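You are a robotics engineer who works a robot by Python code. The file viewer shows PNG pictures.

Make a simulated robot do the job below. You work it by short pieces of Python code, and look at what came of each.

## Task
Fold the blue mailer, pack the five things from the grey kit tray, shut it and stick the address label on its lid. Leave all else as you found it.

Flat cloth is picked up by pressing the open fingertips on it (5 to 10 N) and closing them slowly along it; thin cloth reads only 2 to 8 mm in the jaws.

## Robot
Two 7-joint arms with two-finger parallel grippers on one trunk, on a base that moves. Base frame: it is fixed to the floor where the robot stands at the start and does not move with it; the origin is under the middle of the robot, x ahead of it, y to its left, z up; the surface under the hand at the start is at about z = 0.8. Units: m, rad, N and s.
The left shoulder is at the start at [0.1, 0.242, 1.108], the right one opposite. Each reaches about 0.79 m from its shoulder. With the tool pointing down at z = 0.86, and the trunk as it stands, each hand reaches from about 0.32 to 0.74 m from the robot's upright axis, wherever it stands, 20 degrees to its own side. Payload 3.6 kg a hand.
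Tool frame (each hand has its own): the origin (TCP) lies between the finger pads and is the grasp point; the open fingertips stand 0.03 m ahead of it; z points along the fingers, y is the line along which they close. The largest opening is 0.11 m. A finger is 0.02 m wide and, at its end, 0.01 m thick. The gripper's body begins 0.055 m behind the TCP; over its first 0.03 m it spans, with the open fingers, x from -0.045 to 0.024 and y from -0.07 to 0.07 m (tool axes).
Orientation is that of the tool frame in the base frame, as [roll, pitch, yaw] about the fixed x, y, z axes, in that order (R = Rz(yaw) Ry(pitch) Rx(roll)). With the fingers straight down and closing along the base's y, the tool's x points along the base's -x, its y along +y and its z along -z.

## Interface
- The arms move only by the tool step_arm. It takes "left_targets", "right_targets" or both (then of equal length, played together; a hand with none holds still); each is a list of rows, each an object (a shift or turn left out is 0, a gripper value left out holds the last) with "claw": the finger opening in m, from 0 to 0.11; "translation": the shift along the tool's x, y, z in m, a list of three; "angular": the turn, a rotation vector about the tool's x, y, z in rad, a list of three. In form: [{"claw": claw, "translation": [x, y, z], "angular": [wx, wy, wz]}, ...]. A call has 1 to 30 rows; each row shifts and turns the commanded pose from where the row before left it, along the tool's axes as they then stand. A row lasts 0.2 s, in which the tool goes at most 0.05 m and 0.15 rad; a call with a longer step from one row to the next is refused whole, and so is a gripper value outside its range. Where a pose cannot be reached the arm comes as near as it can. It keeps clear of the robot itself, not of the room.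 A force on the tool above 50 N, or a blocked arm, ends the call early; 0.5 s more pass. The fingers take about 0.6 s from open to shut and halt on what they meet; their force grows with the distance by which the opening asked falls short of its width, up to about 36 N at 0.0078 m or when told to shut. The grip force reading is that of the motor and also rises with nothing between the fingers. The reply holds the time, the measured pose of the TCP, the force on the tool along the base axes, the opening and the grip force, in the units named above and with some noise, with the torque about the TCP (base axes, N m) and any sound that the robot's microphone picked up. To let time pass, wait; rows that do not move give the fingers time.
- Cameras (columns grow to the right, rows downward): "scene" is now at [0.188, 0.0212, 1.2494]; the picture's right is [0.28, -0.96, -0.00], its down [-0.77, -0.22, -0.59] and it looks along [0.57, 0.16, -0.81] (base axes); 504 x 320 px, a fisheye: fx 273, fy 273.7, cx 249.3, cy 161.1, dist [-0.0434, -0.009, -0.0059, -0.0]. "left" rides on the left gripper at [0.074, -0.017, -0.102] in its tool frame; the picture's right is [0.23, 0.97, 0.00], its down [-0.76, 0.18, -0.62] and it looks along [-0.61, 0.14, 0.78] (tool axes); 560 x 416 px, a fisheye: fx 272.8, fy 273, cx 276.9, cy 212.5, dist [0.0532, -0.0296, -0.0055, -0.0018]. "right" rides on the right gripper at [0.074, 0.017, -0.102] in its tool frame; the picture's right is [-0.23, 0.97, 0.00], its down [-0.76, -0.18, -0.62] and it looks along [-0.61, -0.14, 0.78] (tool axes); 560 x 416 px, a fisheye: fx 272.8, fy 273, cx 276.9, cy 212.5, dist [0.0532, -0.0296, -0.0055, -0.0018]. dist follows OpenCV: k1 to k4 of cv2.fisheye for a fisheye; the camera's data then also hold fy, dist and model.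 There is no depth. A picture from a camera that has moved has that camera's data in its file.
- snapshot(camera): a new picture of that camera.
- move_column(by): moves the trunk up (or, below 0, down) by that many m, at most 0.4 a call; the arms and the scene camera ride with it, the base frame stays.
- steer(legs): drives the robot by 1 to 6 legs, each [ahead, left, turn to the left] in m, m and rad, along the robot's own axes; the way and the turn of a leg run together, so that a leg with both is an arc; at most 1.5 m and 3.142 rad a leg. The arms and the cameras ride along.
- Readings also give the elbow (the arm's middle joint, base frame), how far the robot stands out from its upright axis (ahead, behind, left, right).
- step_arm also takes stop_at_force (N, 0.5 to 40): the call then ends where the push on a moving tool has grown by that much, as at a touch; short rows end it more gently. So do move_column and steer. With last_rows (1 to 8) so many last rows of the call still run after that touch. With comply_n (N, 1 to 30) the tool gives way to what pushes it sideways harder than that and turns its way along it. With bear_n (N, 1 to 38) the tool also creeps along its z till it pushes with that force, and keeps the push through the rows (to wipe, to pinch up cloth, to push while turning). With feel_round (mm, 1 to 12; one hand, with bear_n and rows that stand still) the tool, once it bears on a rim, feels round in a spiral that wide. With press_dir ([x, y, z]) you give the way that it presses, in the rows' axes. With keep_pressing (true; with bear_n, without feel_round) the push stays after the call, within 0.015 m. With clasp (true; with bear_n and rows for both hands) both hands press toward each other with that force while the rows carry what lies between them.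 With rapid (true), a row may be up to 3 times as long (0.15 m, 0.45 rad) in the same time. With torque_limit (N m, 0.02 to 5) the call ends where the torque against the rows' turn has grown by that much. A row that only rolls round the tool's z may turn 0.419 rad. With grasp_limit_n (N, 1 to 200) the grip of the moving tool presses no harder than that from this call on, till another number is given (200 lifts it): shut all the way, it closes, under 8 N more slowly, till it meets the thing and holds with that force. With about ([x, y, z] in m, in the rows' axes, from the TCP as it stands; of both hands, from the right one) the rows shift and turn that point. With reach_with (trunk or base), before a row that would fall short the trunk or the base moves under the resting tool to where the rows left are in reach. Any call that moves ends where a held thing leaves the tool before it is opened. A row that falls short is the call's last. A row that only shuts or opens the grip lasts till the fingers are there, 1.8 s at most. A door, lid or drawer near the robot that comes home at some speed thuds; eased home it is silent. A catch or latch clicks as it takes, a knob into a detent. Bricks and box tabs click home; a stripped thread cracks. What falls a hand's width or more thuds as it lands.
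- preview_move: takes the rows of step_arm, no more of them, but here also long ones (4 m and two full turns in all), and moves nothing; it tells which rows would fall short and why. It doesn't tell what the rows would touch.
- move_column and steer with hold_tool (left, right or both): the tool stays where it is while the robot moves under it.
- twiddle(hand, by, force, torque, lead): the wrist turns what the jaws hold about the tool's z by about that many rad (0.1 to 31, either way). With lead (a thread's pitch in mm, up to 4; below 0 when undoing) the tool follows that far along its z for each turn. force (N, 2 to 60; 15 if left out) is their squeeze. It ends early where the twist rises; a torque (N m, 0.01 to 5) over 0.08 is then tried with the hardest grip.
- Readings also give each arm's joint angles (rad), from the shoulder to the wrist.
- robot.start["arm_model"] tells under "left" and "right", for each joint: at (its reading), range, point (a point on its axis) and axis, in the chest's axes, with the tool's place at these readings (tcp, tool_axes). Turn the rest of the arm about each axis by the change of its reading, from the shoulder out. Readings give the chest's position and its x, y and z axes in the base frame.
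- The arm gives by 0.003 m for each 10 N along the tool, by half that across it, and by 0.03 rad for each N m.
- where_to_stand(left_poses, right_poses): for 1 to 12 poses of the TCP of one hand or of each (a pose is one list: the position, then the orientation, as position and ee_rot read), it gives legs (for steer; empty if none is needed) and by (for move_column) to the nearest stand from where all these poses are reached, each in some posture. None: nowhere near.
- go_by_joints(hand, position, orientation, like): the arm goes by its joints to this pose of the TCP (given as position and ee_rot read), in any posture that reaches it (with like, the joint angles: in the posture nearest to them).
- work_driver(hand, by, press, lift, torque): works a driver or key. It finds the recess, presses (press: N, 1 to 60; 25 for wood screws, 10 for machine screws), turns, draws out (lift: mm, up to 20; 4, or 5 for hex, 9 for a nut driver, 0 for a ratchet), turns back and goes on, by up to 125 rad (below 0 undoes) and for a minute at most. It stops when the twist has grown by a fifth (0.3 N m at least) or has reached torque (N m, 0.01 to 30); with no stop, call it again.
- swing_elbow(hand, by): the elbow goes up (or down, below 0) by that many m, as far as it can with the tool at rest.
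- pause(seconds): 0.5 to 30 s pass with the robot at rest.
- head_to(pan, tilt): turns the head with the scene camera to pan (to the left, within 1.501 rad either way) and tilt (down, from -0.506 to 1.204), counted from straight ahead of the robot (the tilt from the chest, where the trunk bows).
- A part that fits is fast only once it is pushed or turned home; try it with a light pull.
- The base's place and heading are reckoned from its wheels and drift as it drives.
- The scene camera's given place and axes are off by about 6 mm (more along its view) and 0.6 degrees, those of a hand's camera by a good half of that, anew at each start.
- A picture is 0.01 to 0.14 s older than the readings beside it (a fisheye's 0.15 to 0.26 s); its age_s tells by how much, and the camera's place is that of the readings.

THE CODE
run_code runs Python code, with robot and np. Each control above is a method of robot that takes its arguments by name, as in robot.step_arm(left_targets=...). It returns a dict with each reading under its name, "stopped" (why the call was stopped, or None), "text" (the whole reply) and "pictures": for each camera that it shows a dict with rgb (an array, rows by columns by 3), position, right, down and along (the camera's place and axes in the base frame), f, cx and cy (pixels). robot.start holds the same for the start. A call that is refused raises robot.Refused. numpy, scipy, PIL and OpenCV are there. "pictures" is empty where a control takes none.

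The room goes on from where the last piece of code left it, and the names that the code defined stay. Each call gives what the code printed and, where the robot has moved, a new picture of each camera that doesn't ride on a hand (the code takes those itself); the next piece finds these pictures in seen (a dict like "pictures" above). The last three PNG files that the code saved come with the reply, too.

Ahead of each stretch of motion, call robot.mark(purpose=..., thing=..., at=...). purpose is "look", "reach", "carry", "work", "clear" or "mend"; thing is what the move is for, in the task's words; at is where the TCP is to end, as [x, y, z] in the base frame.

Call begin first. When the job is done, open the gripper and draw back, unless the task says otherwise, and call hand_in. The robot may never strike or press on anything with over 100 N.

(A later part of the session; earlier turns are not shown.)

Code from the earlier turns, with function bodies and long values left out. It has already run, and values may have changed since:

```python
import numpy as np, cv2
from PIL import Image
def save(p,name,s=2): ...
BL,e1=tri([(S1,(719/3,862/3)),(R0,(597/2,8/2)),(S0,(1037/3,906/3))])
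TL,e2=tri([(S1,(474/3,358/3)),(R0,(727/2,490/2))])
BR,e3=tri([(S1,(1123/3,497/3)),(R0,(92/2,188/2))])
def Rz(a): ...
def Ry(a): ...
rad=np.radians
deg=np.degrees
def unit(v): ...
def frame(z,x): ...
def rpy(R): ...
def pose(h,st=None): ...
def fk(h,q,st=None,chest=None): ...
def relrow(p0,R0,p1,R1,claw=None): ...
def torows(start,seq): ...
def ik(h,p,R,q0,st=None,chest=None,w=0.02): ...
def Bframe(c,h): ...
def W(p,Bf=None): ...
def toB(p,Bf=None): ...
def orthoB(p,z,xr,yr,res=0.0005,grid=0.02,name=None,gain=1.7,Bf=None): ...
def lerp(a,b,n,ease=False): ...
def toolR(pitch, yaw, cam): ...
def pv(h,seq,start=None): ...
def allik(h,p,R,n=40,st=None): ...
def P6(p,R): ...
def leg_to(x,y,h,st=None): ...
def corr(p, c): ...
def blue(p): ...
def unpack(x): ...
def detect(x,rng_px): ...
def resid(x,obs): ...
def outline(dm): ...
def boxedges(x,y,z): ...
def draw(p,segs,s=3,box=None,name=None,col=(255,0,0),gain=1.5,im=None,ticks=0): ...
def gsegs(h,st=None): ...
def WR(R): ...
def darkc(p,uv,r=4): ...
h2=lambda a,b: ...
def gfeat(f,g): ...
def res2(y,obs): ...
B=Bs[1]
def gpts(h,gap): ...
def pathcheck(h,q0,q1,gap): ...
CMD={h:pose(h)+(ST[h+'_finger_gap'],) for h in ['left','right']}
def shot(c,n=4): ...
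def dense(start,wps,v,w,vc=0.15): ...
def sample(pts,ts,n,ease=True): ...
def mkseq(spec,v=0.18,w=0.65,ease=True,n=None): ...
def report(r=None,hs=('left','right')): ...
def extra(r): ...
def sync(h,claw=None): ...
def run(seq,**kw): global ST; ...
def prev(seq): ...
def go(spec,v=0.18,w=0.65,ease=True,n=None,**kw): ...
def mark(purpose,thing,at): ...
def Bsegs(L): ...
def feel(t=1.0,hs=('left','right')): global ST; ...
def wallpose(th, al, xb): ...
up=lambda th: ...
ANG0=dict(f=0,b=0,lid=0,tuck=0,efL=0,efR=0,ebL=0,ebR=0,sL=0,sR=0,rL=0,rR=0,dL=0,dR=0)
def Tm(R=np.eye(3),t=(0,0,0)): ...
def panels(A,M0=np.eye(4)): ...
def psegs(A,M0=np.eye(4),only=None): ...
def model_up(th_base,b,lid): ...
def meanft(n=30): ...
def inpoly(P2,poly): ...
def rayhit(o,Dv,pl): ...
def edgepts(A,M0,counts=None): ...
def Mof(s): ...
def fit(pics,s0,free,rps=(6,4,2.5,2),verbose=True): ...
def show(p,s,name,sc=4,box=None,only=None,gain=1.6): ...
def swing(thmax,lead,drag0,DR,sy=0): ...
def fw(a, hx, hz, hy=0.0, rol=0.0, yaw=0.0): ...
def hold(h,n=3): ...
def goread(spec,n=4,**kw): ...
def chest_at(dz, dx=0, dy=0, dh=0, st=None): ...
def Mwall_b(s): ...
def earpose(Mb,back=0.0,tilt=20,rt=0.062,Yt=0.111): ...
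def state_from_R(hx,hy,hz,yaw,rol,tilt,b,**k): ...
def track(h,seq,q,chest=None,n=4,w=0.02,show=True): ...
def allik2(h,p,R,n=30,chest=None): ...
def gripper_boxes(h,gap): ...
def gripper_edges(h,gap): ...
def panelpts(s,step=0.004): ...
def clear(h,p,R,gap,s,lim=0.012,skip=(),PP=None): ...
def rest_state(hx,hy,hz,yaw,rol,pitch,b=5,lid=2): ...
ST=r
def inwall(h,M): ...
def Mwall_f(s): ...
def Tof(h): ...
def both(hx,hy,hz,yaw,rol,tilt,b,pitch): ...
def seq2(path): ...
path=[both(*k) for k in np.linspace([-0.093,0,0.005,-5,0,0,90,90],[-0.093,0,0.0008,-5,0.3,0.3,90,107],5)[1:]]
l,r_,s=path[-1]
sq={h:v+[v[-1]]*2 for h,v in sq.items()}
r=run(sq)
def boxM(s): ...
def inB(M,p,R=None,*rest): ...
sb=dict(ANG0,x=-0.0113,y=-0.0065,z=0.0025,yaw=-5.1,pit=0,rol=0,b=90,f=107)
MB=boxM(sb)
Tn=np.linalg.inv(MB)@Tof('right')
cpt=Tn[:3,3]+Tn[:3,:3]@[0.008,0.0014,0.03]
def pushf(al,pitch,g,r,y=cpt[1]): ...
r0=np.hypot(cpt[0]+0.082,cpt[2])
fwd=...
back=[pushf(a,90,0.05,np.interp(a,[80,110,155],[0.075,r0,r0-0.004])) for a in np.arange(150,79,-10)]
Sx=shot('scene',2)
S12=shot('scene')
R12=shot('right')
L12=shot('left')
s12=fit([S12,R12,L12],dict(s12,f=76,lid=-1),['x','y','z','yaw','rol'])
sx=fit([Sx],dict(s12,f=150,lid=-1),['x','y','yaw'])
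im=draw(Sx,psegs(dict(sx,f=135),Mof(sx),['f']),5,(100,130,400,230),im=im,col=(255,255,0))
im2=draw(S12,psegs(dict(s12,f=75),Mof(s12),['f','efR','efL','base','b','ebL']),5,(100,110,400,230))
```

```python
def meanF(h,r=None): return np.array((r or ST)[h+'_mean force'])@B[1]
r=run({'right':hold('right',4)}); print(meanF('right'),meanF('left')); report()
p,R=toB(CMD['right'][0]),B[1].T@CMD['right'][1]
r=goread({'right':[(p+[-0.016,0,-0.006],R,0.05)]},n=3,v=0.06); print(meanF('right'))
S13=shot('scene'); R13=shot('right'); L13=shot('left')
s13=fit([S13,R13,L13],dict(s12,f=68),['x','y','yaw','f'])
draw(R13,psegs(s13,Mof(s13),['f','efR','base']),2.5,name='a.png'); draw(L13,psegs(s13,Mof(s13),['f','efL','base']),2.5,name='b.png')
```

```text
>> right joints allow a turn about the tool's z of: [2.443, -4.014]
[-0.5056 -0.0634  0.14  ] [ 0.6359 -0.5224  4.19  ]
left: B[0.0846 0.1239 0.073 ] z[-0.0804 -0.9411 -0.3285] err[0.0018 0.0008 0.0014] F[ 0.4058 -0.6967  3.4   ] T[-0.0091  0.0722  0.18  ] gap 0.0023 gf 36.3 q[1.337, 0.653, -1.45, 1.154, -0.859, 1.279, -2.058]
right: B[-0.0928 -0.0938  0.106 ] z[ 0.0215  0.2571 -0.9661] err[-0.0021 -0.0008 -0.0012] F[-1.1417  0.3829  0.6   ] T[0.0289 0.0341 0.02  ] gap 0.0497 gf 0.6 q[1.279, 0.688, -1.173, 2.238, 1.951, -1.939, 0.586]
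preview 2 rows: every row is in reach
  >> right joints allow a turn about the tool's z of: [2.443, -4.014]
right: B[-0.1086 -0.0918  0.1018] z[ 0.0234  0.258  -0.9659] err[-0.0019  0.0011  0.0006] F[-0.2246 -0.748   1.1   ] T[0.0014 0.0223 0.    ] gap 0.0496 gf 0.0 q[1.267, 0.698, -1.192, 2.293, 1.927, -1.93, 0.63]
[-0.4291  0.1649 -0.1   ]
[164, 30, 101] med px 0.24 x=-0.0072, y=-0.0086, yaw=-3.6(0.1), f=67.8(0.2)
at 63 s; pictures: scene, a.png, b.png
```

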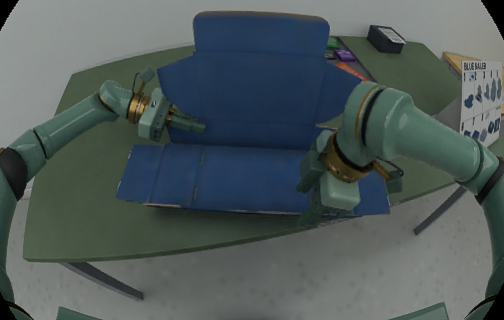

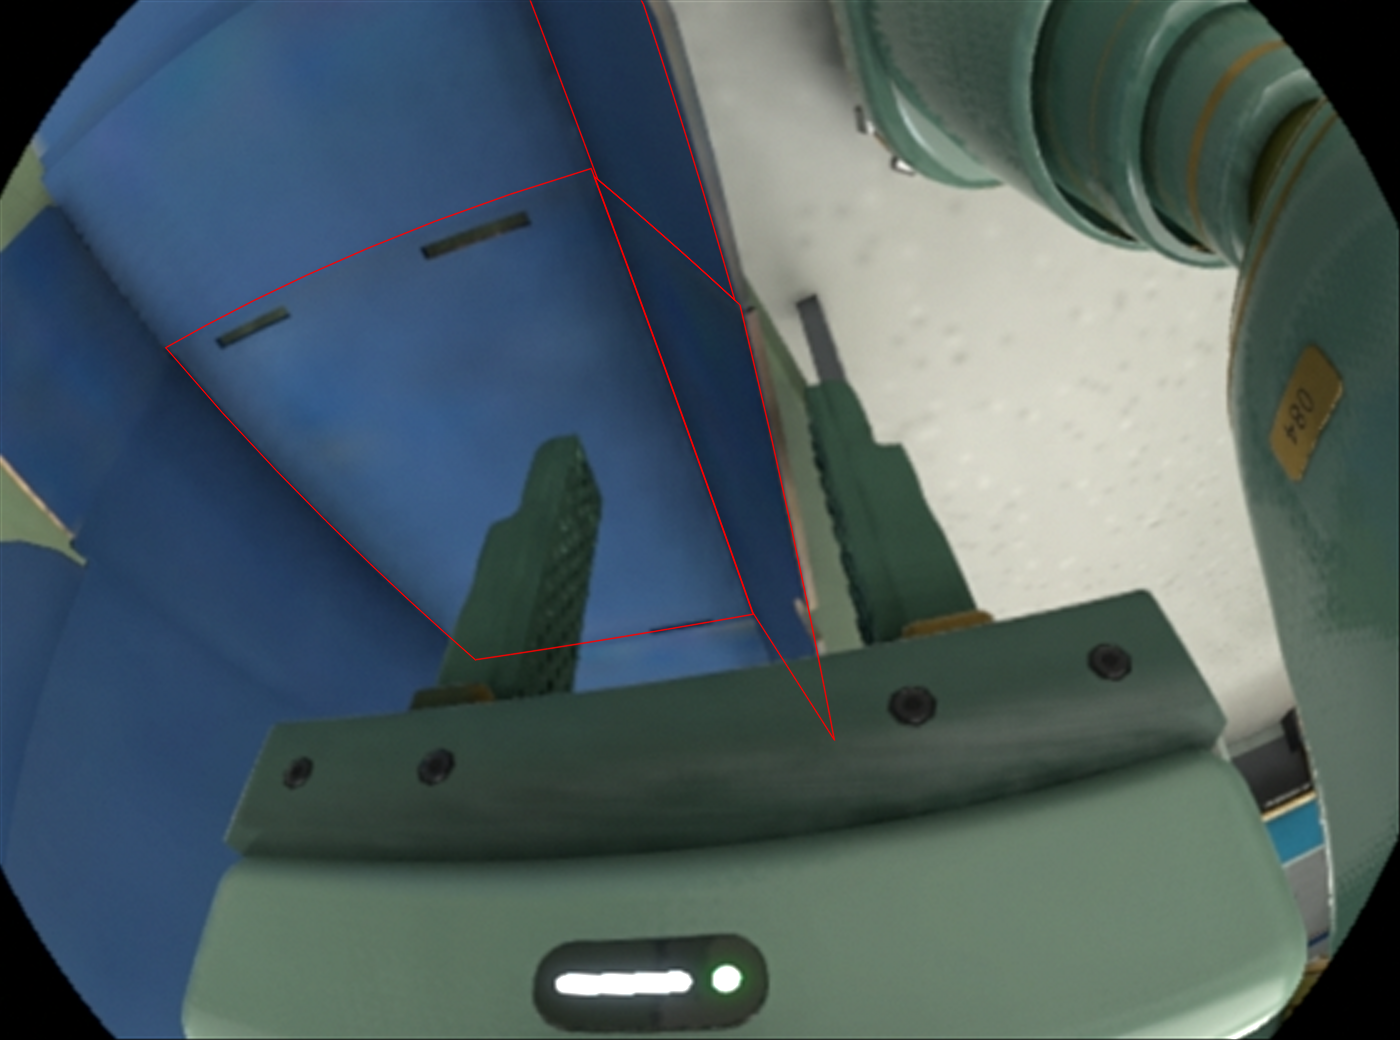

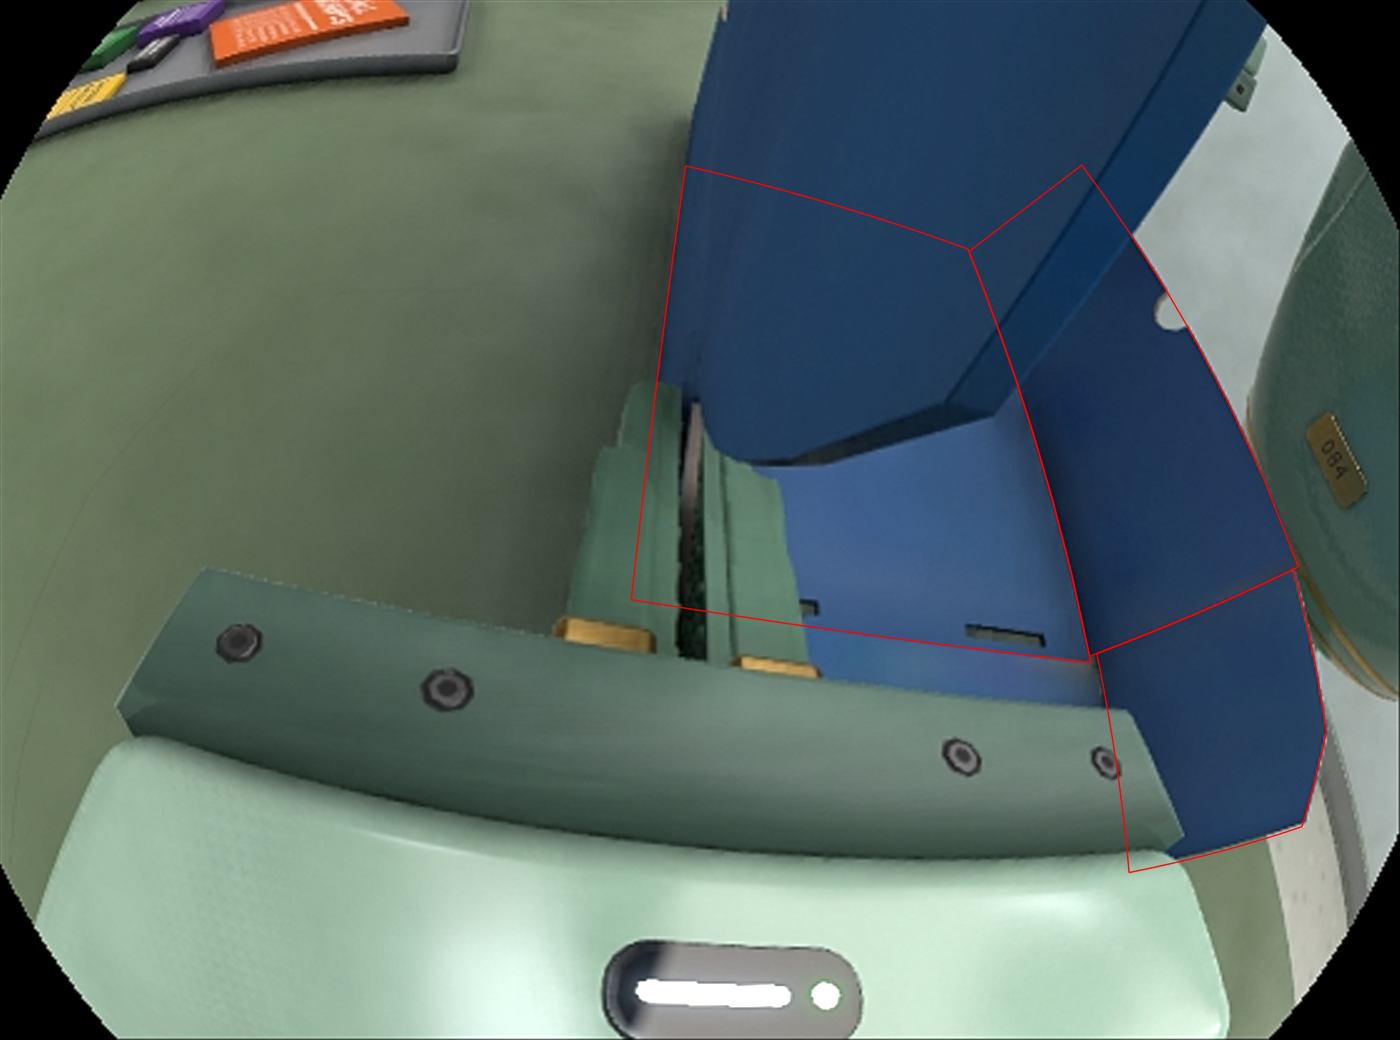

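```python
sb=dict(s13,z=0.0025,rol=0,pit=0); MB=boxM(sb)
yy=lambda a: np.interp(a,[68,85],[-0.07,-0.04])
fwd=[pushf(a,90,0.05,np.interp(a,[70,100,172],[0.072,0.072,0.068]),yy(a)) for a in list(np.arange(72,171,7))+[172]]
for w_,a in zip(fwd[::4],np.arange(72,171,28)): print(a,clear('right',*w_,dict(sb,f=a),0.008))
mark('work','front wall of the blue mailer',fwd[-1][0])
go({'right':fwd},v=0.07); report(hs=['left'])
p,R,g=fwd[-1]
r=run(mkseq({'right':[(p+[0,0,-0.009],R,g)]},v=0.02),stop_at_force=10); report()
Sx=shot('scene',2); Rx_=shot('right',2); sx=fit([Sx],dict(sb,f=175),['x','y','yaw']); show(Sx,sx,'a.png'); draw(Rx_,psegs(sx,Mof(sx),['f','efR','base']),2,name='b.png')
```

```text
72 [('tip+', 'f', -0.0018)]
100 [('tip+', 'f', 0.0014)]
128 [('tip+', 'f', 0.0021)]
156 [('tip+', 'f', 0.0016)]
preview 13 rows: every row is in reach
  >> right joints allow a turn about the tool's z of: [2.793, -3.665] | stops so far: 1, the hardest at 53 N | stopped in row 13 (right hand): the force on the tool passed its limit at 53 N (the readings are from after the stop); the commanded pose is now the measured one
STOPPED stopped in row 13 (right hand): the force on the tool passed its limit at 53 N (the readings are from after the stop); the commanded pose is now the measured one
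right: B[-0.0054 -0.0482  0.0739] z[-0.0424  0.2657 -0.9631] err[0. 0. 0.] F[-4.1529 -1.9883  8.1   ] T[-0.0901  0.2877  0.07  ] gap 0.0527 gf 0.1 q[1.267, 0.445, -1.152, 1.759, 1.918, -1.932, 0.298]
left: B[0.0856 0.1249 0.0727] z[-0.0623 -0.9414 -0.3314] err[0.0028 0.0017 0.0011] F[ 2.7568 -0.3464  8.1   ] T[0.3639 0.0899 0.27  ] gap 0.0026 gf 36.5 q[1.333, 0.656, -1.445, 1.152, -0.855, 1.265, -2.054]
  >> right joints allow a turn about the tool's z of: [2.793, -3.665] | stops so far: 1, the hardest at 53 N | stopped in row 3 (right hand): the force on the tool changed by as much as was asked; the commanded pose now lies on the row's line, as far along as the tool got
STOPPED stopped in row 3 (right hand): the force on the tool changed by as much as was asked; the commanded pose now lies on the row's line, as far along as the tool got
left: B[0.0868 0.1256 0.0717] z[-0.0554 -0.9415 -0.3324] err[0.0041 0.0024 0.0001] F[0.6061 1.1281 1.4   ] T[-0.4713  0.0599  0.28  ] gap 0.0026 gf 35.7 q[1.332, 0.66, -1.442, 1.159, -0.853, 1.251, -2.047]
right: B[-0.0045 -0.0492  0.0737] z[-0.0303  0.2661 -0.9635] err[0. 0. 0.] F[-0.7494 -0.537   6.    ] T[ 0.02    0.1825 -0.02  ] gap 0.0499 gf 1.1 q[1.267, 0.449, -1.152, 1.766, 1.906, -1.925, 0.298]
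[209] med px 0.17 x=0.0022, y=-0.0102, yaw=-1.0(0.1)
at 67 s; hardest force stop 53 N; pictures: scene, a.png, b.png
```

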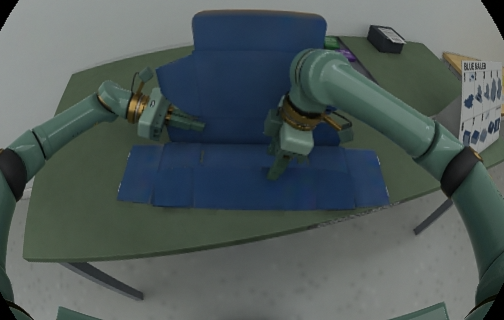

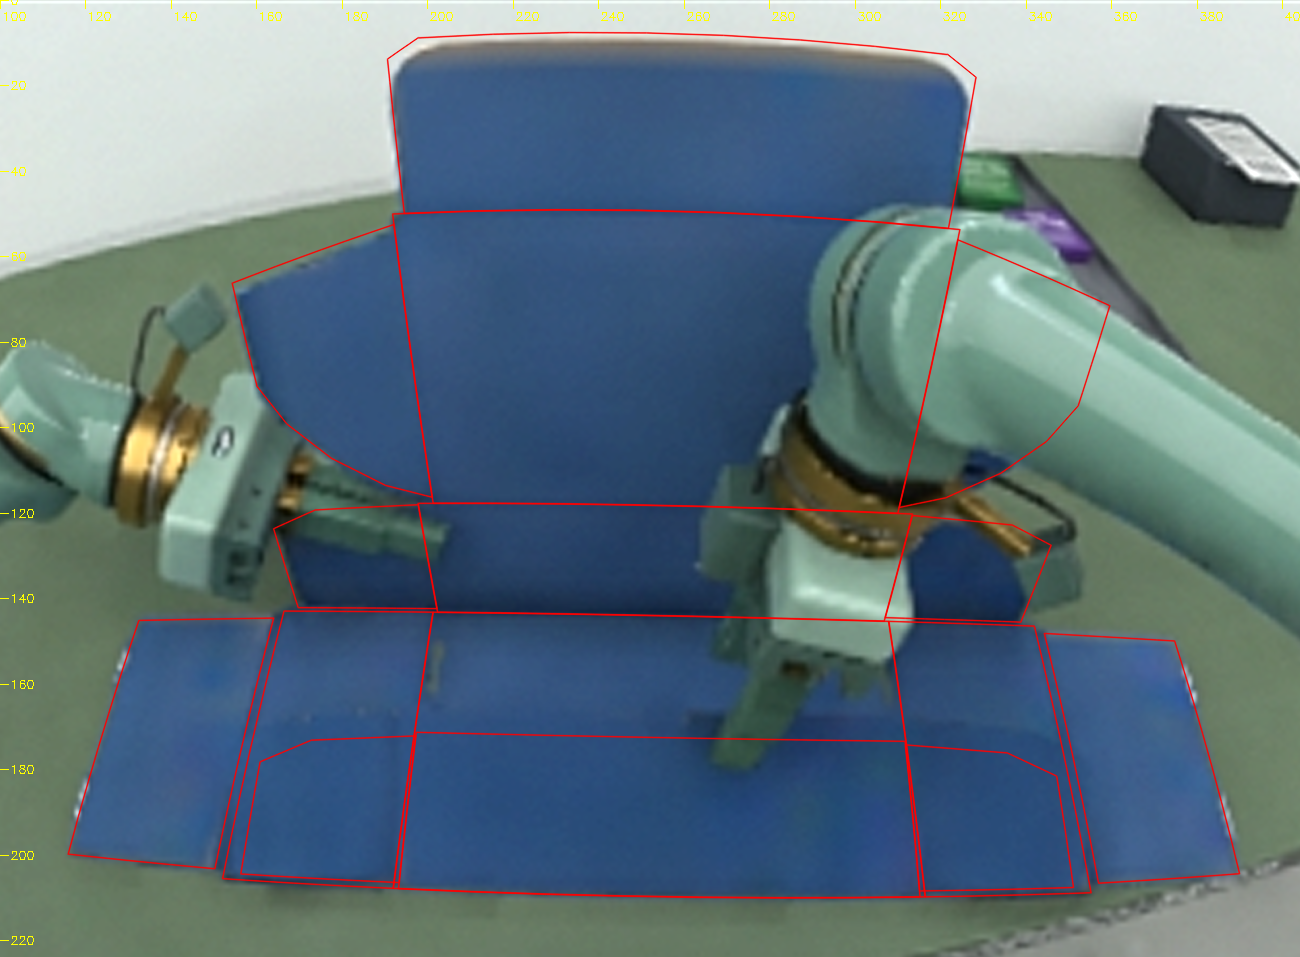

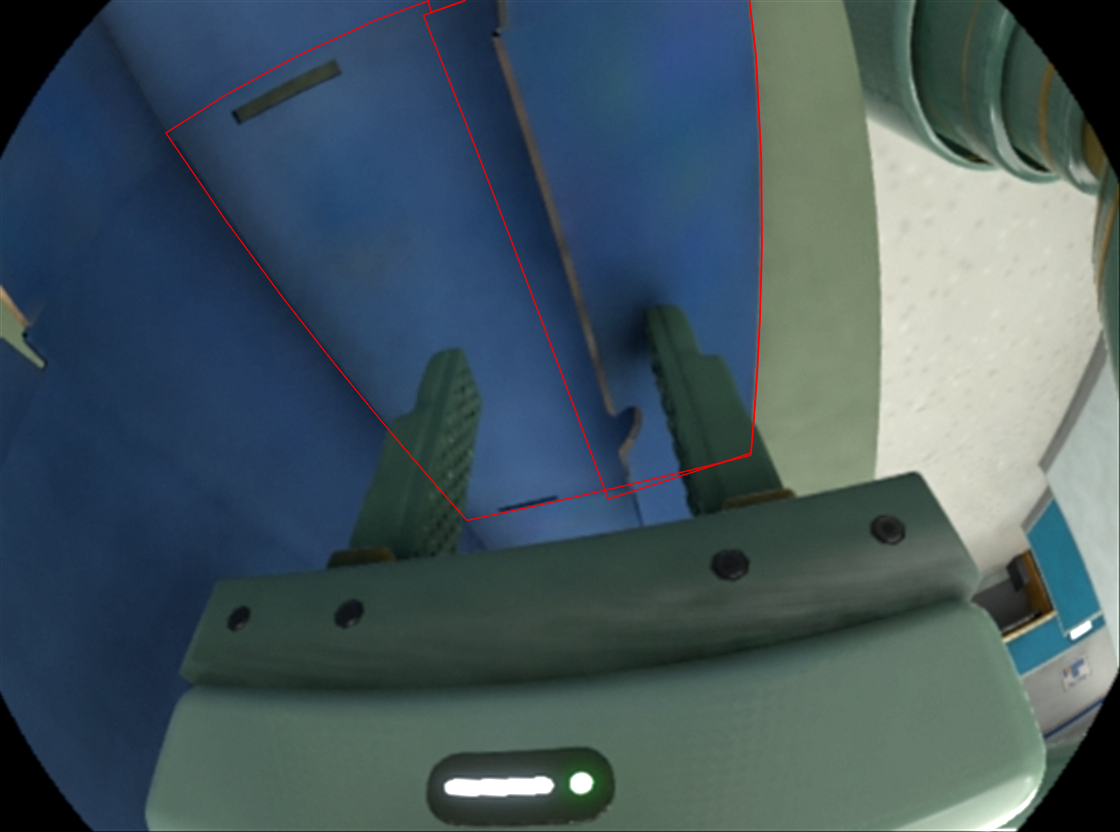

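```python
r=robot.pause(seconds=4); ST=r; print({k:v for k,v in r.items() if 'force' in k})
sb2=dict(sx,z=0.0025,x=-0.002,yaw=-2.2); MB=boxM(sb2)
back=[pushf(a,90,0.05,np.interp(a,[70,140],[0.076,0.066]),-0.04) for a in np.arange(135,69,-11)]
p,R,g=back[-1]; back.append((p+[-0.012,-0.02,0.02],R,0.04))
mark('clear','front wall of the blue mailer',back[-1][0])
go({'right':back},v=0.08); report(hs=['left'])
S14=shot('scene'); R14=shot('right'); L14=shot('left')
s14=fit([S14,R14,L14],dict(s13,f=72),['x','y','yaw','f'])
draw(R14,psegs(s14,Mof(s14),['f','efR','base']),2,name='a.png'); draw(L14,psegs(s14,Mof(s14),['f','efL','base']),2,name='b.png'); show(S14,s14,'c.png')
```

```text
{'left_wrist_force': [0.9, -0.7, 1.1], 'left_mean force': [0.97, -0.47, 1.4], 'left_grasp_force': 36.2, 'right_wrist_force': [-1.9, -0.3, 6.7], 'right_mean force': [-1.84, 0.18, 6.71], 'right_grasp_force': 0.7}
preview 8 rows: every row is in reach
  >> right joints allow a turn about the tool's z of: [2.618, -4.014] | stops so far: 1, the hardest at 53 N
right: B[-0.0893 -0.0664  0.1252] z[ 0.0217  0.2603 -0.9653] err[-0.0025  0.0011 -0.0015] F[-0.3679 -0.1569 -0.3   ] T[-0.0145 -0.017   0.02  ] gap 0.0456 gf 0.0 q[1.37, 0.602, -1.213, 2.192, 1.991, -1.939, 0.6]
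left: B[0.0874 0.1247 0.0716] z[-0.0575 -0.9424 -0.3295] err[0.0047 0.0015 0.    ] F[ 0.0906 -0.7224  2.5   ] T[0.0685 0.0944 0.08  ] gap 0.0025 gf 35.7 q[1.332, 0.658, -1.443, 1.155, -0.855, 1.258, -2.051]
[215, 8, 96] med px 0.54 x=-0.0008, y=-0.0089, yaw=-2.5(0.1), f=80.0(0.4)
at 73 s; pictures: scene, a.png, b.png, c.png
```

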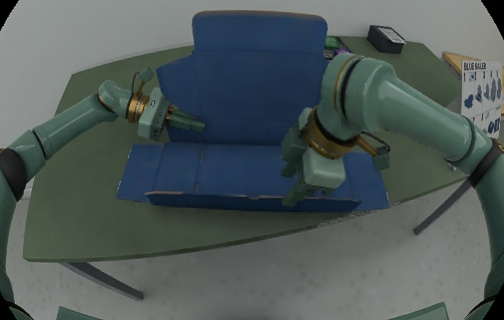

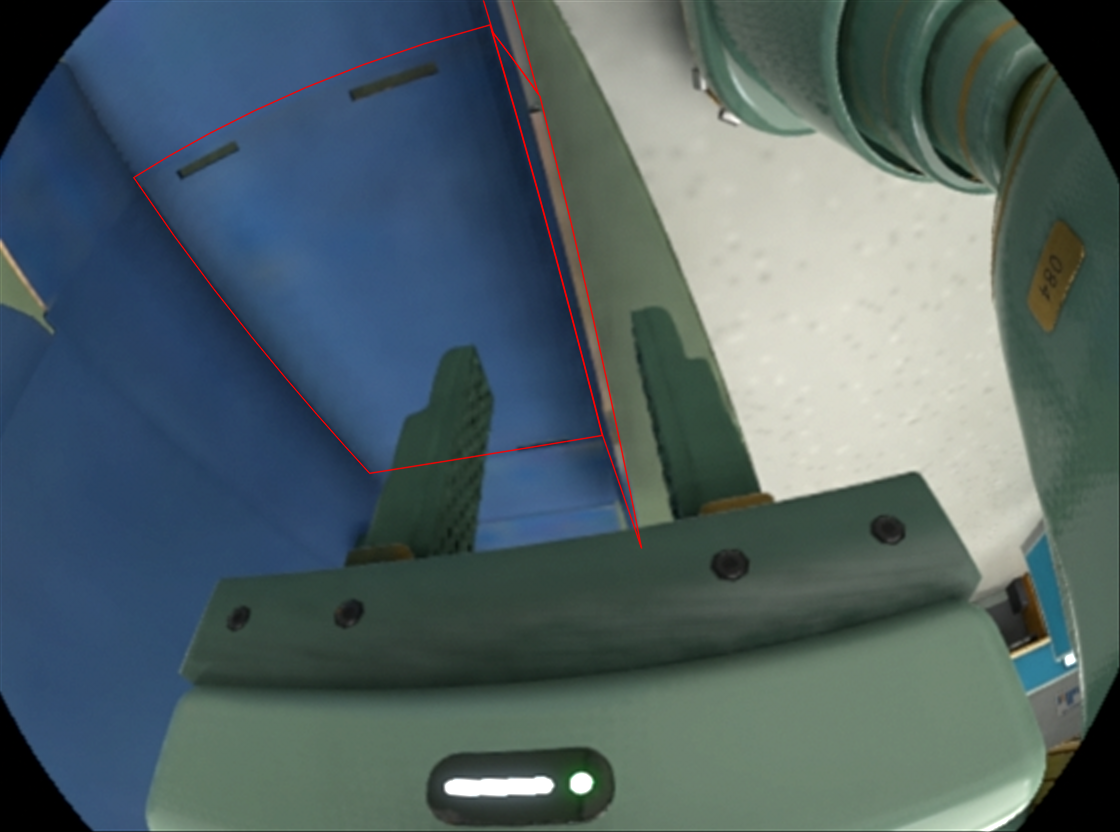

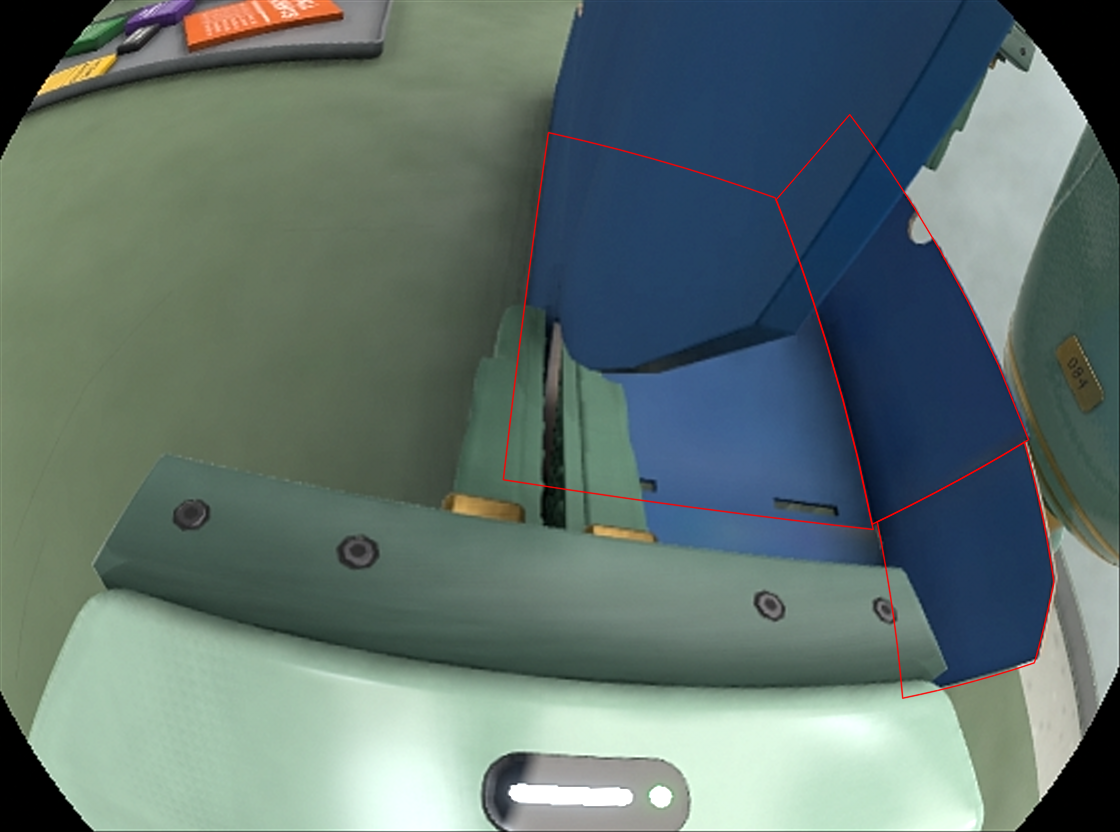

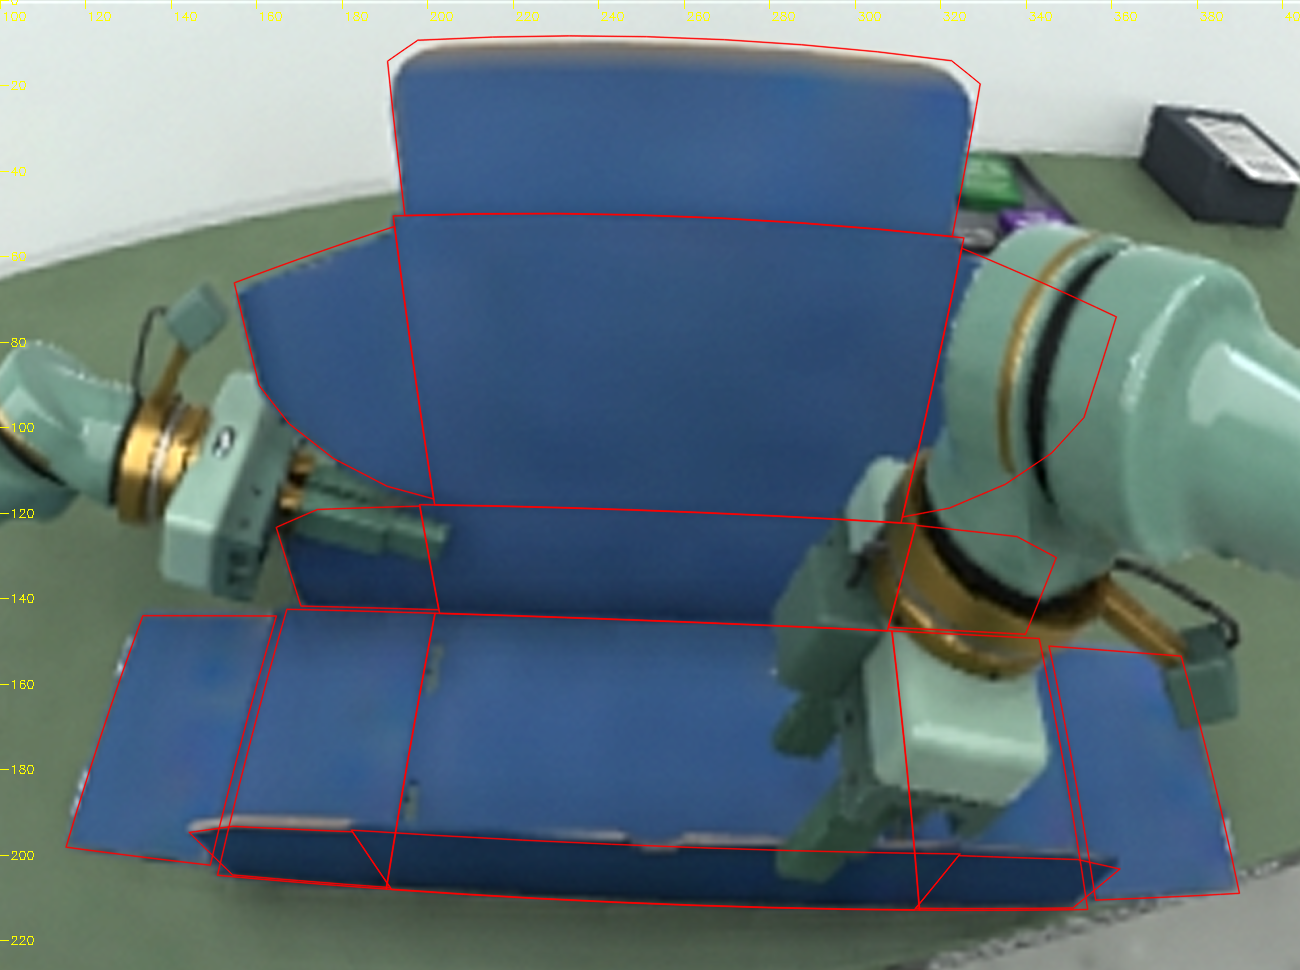

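```python
sync('left'); 
def leanR(side,lean,pitch=90,cam=None):
    # fingers close along X; tool leans outward (toward `side`) by lean; camera toward cam (+1 left, -1 right)
    z=np.array([np.cos(rad(lean)),-side*np.sin(rad(lean)),0]); return Ry(rad(pitch))@frame(z,[0,side if cam is None else cam,0])
def front_ear_wp(M,side,f,ga,R,r=0.056,zt=0.04,extra=0.0):
    u=np.array([-np.cos(rad(f)),0,np.sin(rad(f))]); n=np.array([np.sin(rad(f)),0,np.cos(rad(f))]); ey=np.array([0,side,0.])
    d=n*np.sin(rad(ga))+ey*np.cos(rad(ga)); o=-n*np.cos(rad(ga))+ey*np.sin(rad(ga))
    hsup=0.01*abs(o@R[:,0])+0.011*abs(o@R[:,1])+0.0014+extra
    tip=np.array([-0.082,side*0.12,0])+u*zt+d*r+o*hsup
    return inB(M,tip-0.03*R[:,2],R,0.0)
sb=dict(s14,z=0.0025,rol=0,pit=0); MB=boxM(sb)
Re=leanR(-1,10,92)
w0=front_ear_wp(MB,-1,80,0,Re,extra=0.017)
arc=[front_ear_wp(MB,-1,80,g,Re) for g in np.arange(10,156,14.5)]
app=[(w0[0]+[0.01,0.03,0.056],w0[1],0.012),(w0[0]+[0,0.004,0.046],w0[1],0.0),w0]
for w_ in app: print(clear('right',*w_,sb,0.006))
for w_,g in zip(arc[::2],np.arange(10,156,29)): print(g,clear('right',*w_,dict(sb,efR=g),0.006))
mark('work','front right ear of the blue mailer',arc[-1][0])
go({'right':app+[a+(0.08,) for a in arc]},v=0.13)
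Sx=shot('scene',2); Rx_=shot('right',2); Lx=shot('left',2); report(hs=['left'])
sx=fit([Sx,Lx],dict(sb,f=70,efR=145),['x','y','yaw','f'])
draw(Rx_,psegs(sx,Mof(sx),['f','efR','base']),2,name='a.png'); show(Sx,sx,'b.png')
```

```text
[]
[]
[('fing-', 'efR', 0.0044)]
10 [('fing+', 'efR', 0.0059), ('tip-', 'efR', -0.0022), ('fing-', 'efR', -0.0042)]
39 [('tip-', 'efR', 0.0007), ('fing-', 'efR', -0.0015)]
68 [('tip+', 'efR', 0.0056), ('tip-', 'efR', 0.0018), ('fing-', 'efR', 0.0031)]
97 [('tip+', 'efR', 0.0017), ('tip-', 'efR', 0.0032)]
126 [('tip+', 'efR', 0.0022)]
155 [('tip+', 'efR', 0.0018), ('fing+', 'efR', 0.004)]
preview 19 rows: every row is in reach
  >> right joints allow a turn about the tool's z of: [2.618, -3.84] | stops so far: 1, the hardest at 53 N
right: B[-0.0568 -0.0854  0.075 ] z[-0.0162  0.178  -0.9839] err[-0.0013  0.002  -0.0029] F[ 0.6425 -0.487   1.3   ] T[-0.0014 -0.0223 -0.01  ] gap 0.0 gf 27.9 q[1.293, 0.592, -1.241, 2.026, 1.934, -1.967, 0.463]
left: B[0.0873 0.1252 0.0715] z[-0.0626 -0.9397 -0.3361] err[-0.0001  0.0005 -0.0001] F[0.6182 0.5898 3.8   ] T[ 0.1669  0.0929 -0.06  ] gap 0.0025 gf 35.8 q[1.335, 0.656, -1.447, 1.152, -0.859, 1.264, -2.053]
[204, 100] med px 0.46 x=-0.0036, y=-0.0060, yaw=-3.9(0.1), f=81.5(0.8)
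at 78 s; pictures: scene, a.png, b.png
```

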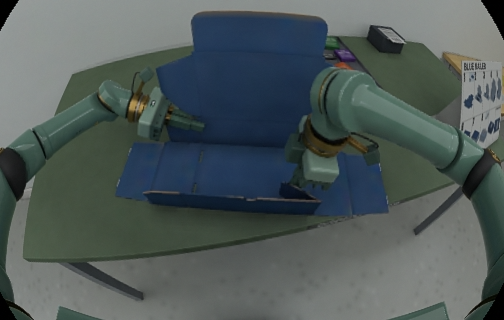

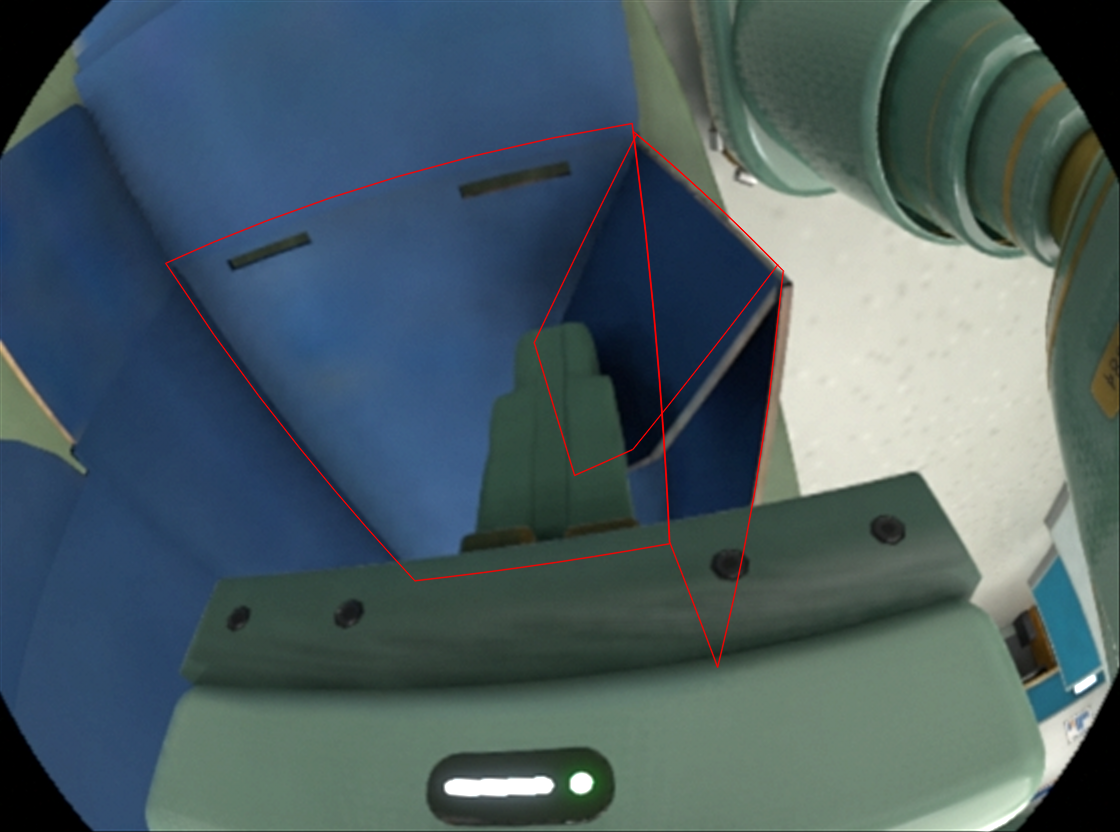

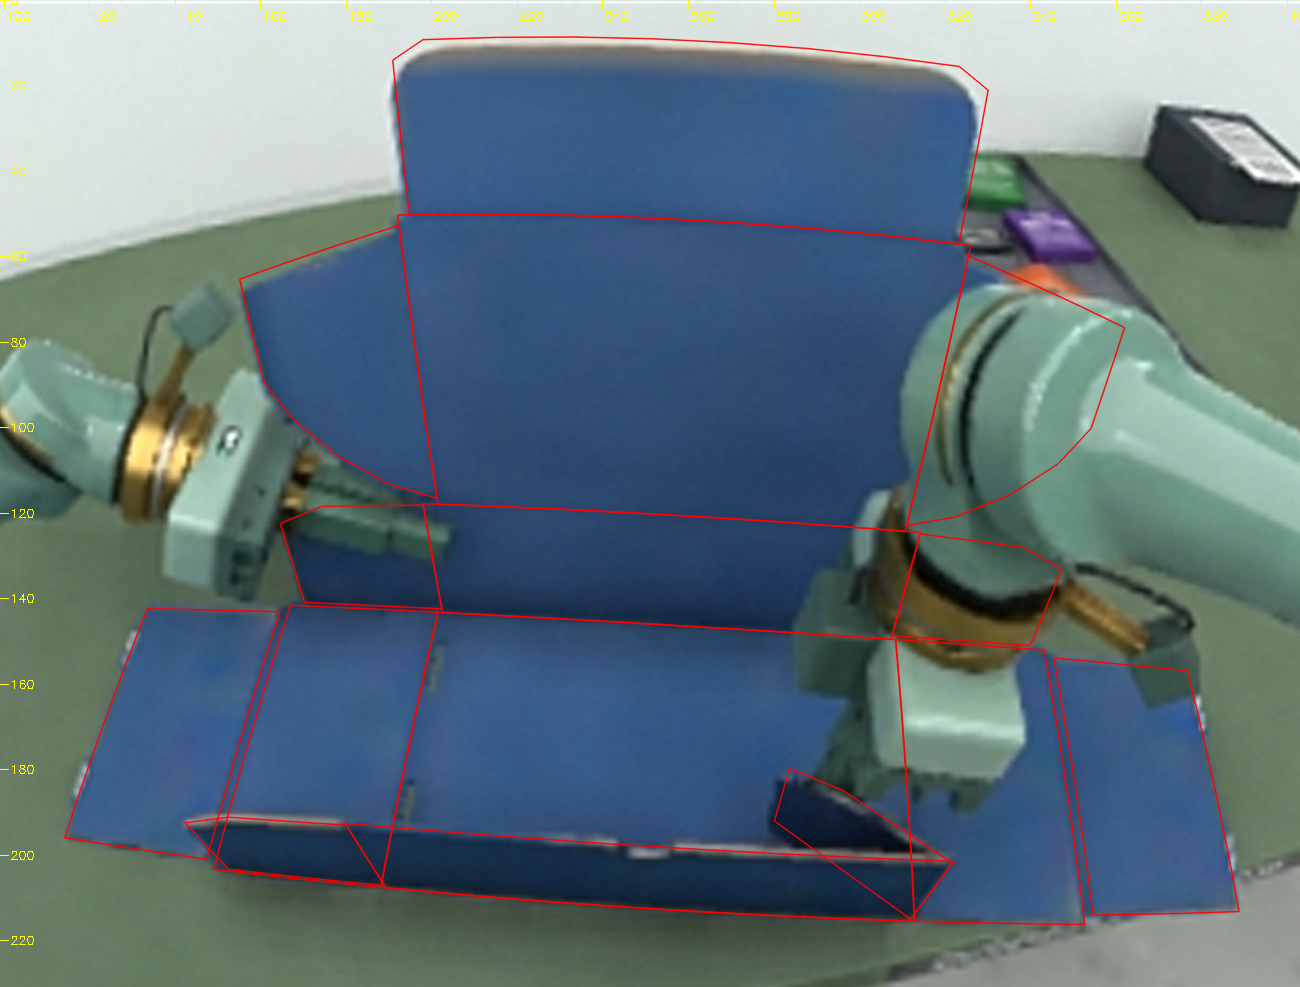

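```python
def back_ear_wp(M,side,ga,R,r=0.058,zt=0.052,extra=0.0,b=90):
    u=np.array([np.cos(rad(b)),0,np.sin(rad(b))]); n=np.array([-np.sin(rad(b)),0,np.cos(rad(b))]); ey=np.array([0,side,0.])
    d=n*np.sin(rad(ga))+ey*np.cos(rad(ga)); o=-n*np.cos(rad(ga))+ey*np.sin(rad(ga))
    hsup=0.01*abs(o@R[:,0])+0.011*abs(o@R[:,1])+0.0014+extra
    tip=np.array([0.082,side*0.12,0])+u*zt+d*r+o*hsup
    return inB(M,tip-0.03*R[:,2],R,0.0)
def dirR(az,el,camdown=True):
    # tool points toward azimuth az (deg, from +X), el below level; closing axis level; camera on the under side or on top
    z=np.array([np.cos(rad(az))*np.cos(rad(el)),np.sin(rad(az))*np.cos(rad(el)),-np.sin(rad(el))]); return frame(z,[0,0,-1 if camdown else 1])
sb=dict(s14,x=-0.002,y=-0.008,yaw=-3.0,z=0.0025,rol=0,pit=0,f=81,efR=78); MB=boxM(sb)
gs=np.arange(10,156,14.5)
Rb=lambda g: dirR(np.interp(g,[0,45,100,155],[86,80,50,35]),np.interp(g,[0,60,110,155],[32,34,50,56]))
b0=back_ear_wp(MB,-1,0,Rb(0),extra=0.014)
arcb=[back_ear_wp(MB,-1,g,Rb(g),zt=np.interp(g,[60,120],[0.052,0.042])) for g in gs]
ret=[front_ear_wp(MB,-1,80,g,Re) for g in [140,120,100,80,65]]
tr=[inB(MB,[0.0,-0.215,0.078],dirR(90,55),0.0),inB(MB,[0.06,-0.25,0.072],Rb(0),0.0),(b0[0]+[0.0,-0.05,0.002],b0[1],0.0),b0]
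for w_ in tr: print(clear('right',*w_,sb,0.012))
for w_,g in zip(arcb,gs): print(g,[c for c in clear('right',*w_,dict(sb,ebR=g),0.012) if not(c[1]=='ebR' and c[2]>0)])
prev(mkseq({'right':ret+tr+arcb}))
r=robot.pause(seconds=1.5); ST=r
mark('reach','back right ear of the blue mailer',b0[0])
go({'right':[a+(0.09,) for a in ret]+tr},v=0.15)
S15=shot('scene'); R15=shot('right'); L15=shot('left')
s15=fit([S15,L15],dict(sb),['x','y','yaw','f']); show(S15,s15,'a.png'); draw(R15,psegs(s15,Mof(s15),['f','efR','base','ebR','sR','dR']),2,name='b.png')
```

```text
[]
[]
[]
[('fing+', 'ebR', 0.0095)]
10.0 []
24.5 []
39.0 []
53.5 []
68.0 []
82.5 []
97.0 [('fing+', 'efR', 0.0061)]
111.5 [('fing+', 'efR', 0.0057), ('body', 'efR', 0.012)]
126.0 []
140.5 []
155.0 []
preview 22 rows: every row is in reach
preview 16 rows: every row is in reach
  >> right joints allow a turn about the tool's z of: [4.189, -2.443] | stops so far: 1, the hardest at 53 N
right: B[ 0.0947 -0.2159  0.0694] z[ 0.1108  0.8428 -0.5266] err[ 0.0005  0.0008 -0.001 ] F[-0.2881  0.4207  0.2   ] T[ 0.017  -0.0145 -0.01  ] gap 0.0 gf 28.0 q[0.953, 0.728, -0.674, 1.297, 2.337, -1.51, -0.859]
[248, 102] med px 0.49 x=-0.0039, y=-0.0059, yaw=-3.9(0.1), f=77.5(1.0)
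at 83 s; pictures: scene, a.png, b.png
```

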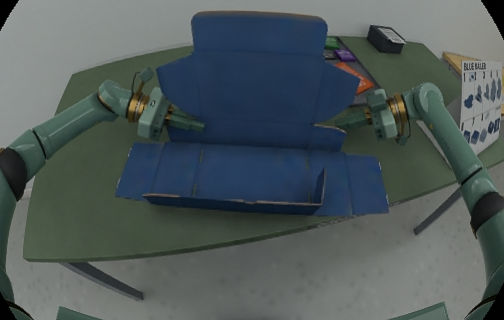

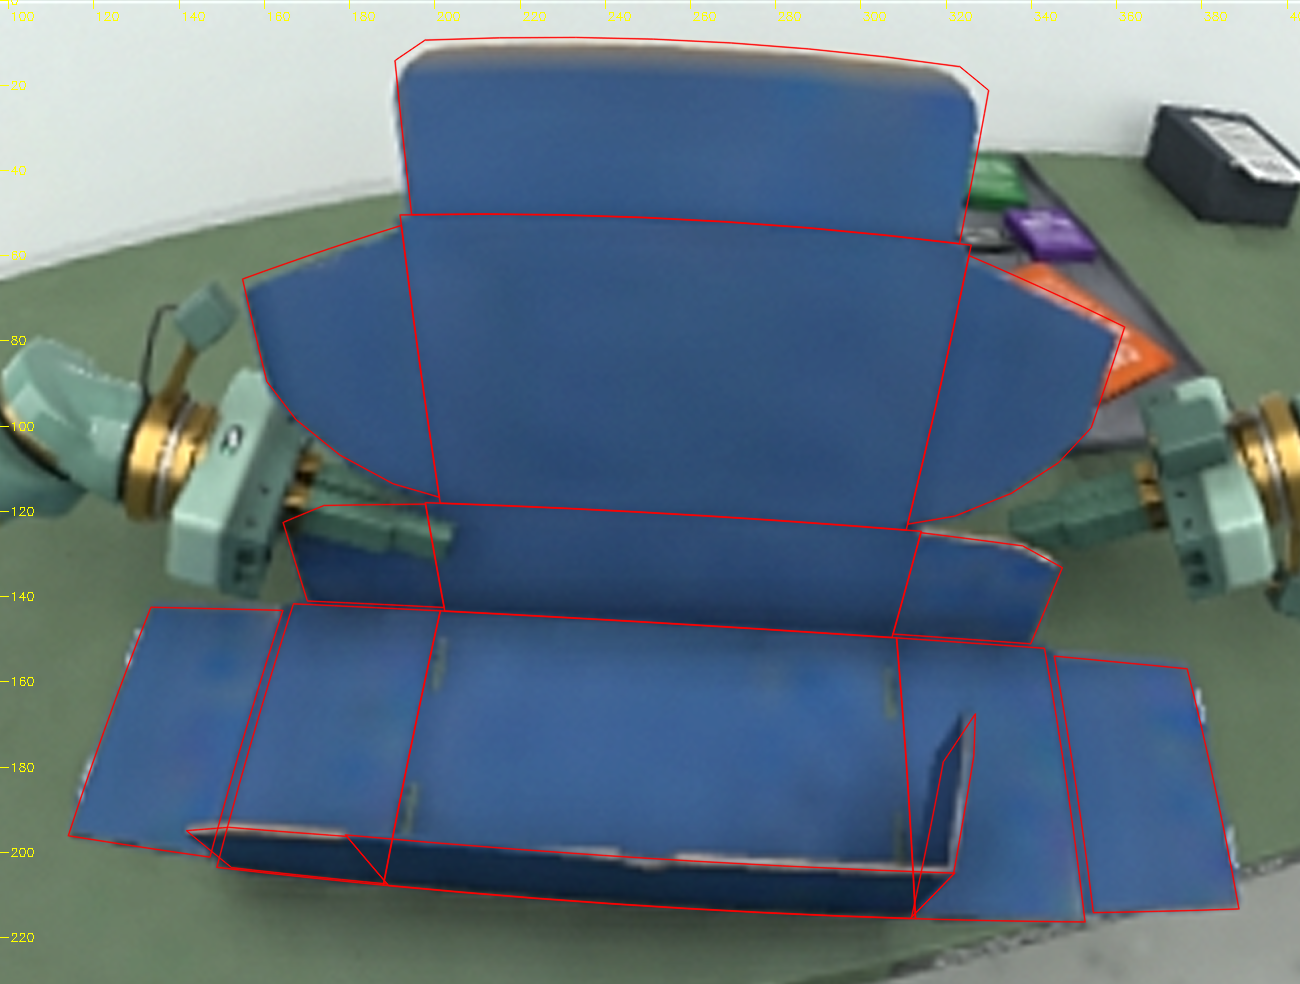

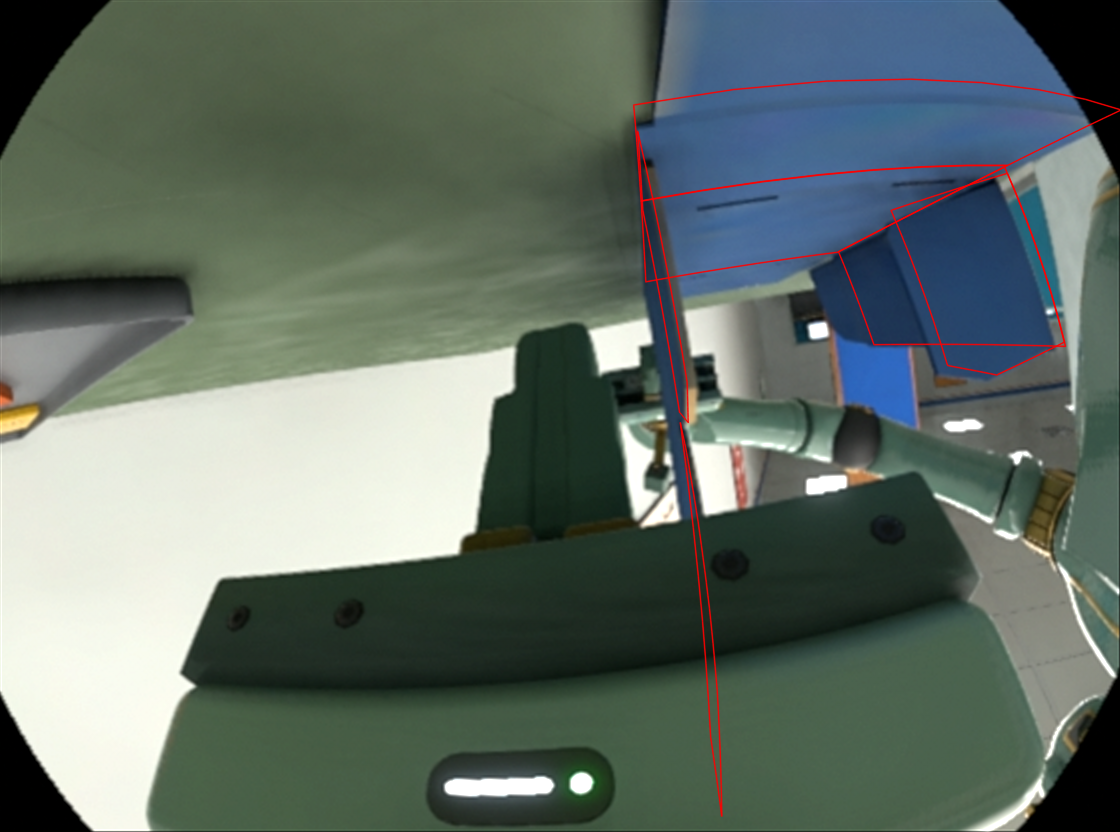

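```python
sb=dict(s15,z=0.0025,rol=0,pit=0,f=78,efR=82,x=-0.005,yaw=-4.3); MB=boxM(sb)
gs=np.linspace(10,152,11)
arcb=[back_ear_wp(MB,-1,g,Rb(g),r=np.interp(g,[60,100,125],[0.058,0.054,0.058]),zt=np.interp(g,[60,120],[0.052,0.046])) for g in gs]
for w_,g in zip(arcb,gs): print(round(g),[c for c in clear('right',*w_,dict(sb,ebR=g),0.008) if not(c[1]=='ebR' and c[2]>0)],end='; ')
mark('work','back right ear of the blue mailer',arcb[-1][0])
go({'right':arcb},v=0.08,w=0.5)
Sx=shot('scene',2); Rx_=shot('right',2); Lx=shot('left',2); report(hs=['left'])
sx=fit([Sx,Lx],dict(sb,ebR=150),['x','y','yaw','f'])
draw(Rx_,psegs(sx,Mof(sx),['b','efR','base','ebR']),2,name='a.png'); show(Sx,sx,'b.png')
print('sheet',toB(BL),toB(TL),toB(BR))
```

```text
10 []; 24 []; 38 []; 53 []; 67 []; 81 []; 95 []; 109 [('fing+', 'efR', 0.0055)]; 124 []; 138 []; 152 []; preview 15 rows: every row is in reach
  >> right joints allow a turn about the tool's z of: [2.443, -4.363] | stops so far: 1, the hardest at 53 N
right: B[ 0.0195 -0.0918  0.0724] z[ 0.4928  0.2923 -0.8196] err[-0.0004  0.0001 -0.0008] F[ 0.1041 -0.4992  0.2   ] T[-0.0157  0.0368 -0.03  ] gap 0.0 gf 28.2 q[0.913, 0.579, -0.92, 2.108, 1.175, -1.754, 1.114]
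left: B[0.0871 0.125  0.0715] z[-0.0606 -0.9409 -0.3333] err[-0.0003  0.0003 -0.0001] F[0.3558 0.6953 4.    ] T[ 0.0856  0.1561 -0.01  ] gap 0.0025 gf 36.3 q[1.333, 0.656, -1.445, 1.152, -0.857, 1.264, -2.051]
[215, 109] med px 0.37 x=-0.0031, y=-0.0068, yaw=-3.4(0.1), f=78.7(0.9)
sheet [ 0.0156 -0.5512 -0.0037] [ 0.1397 -0.508   0.278 ] [ 0.1664 -0.9513 -0.01  ]
at 86 s; pictures: scene, a.png, b.png
```

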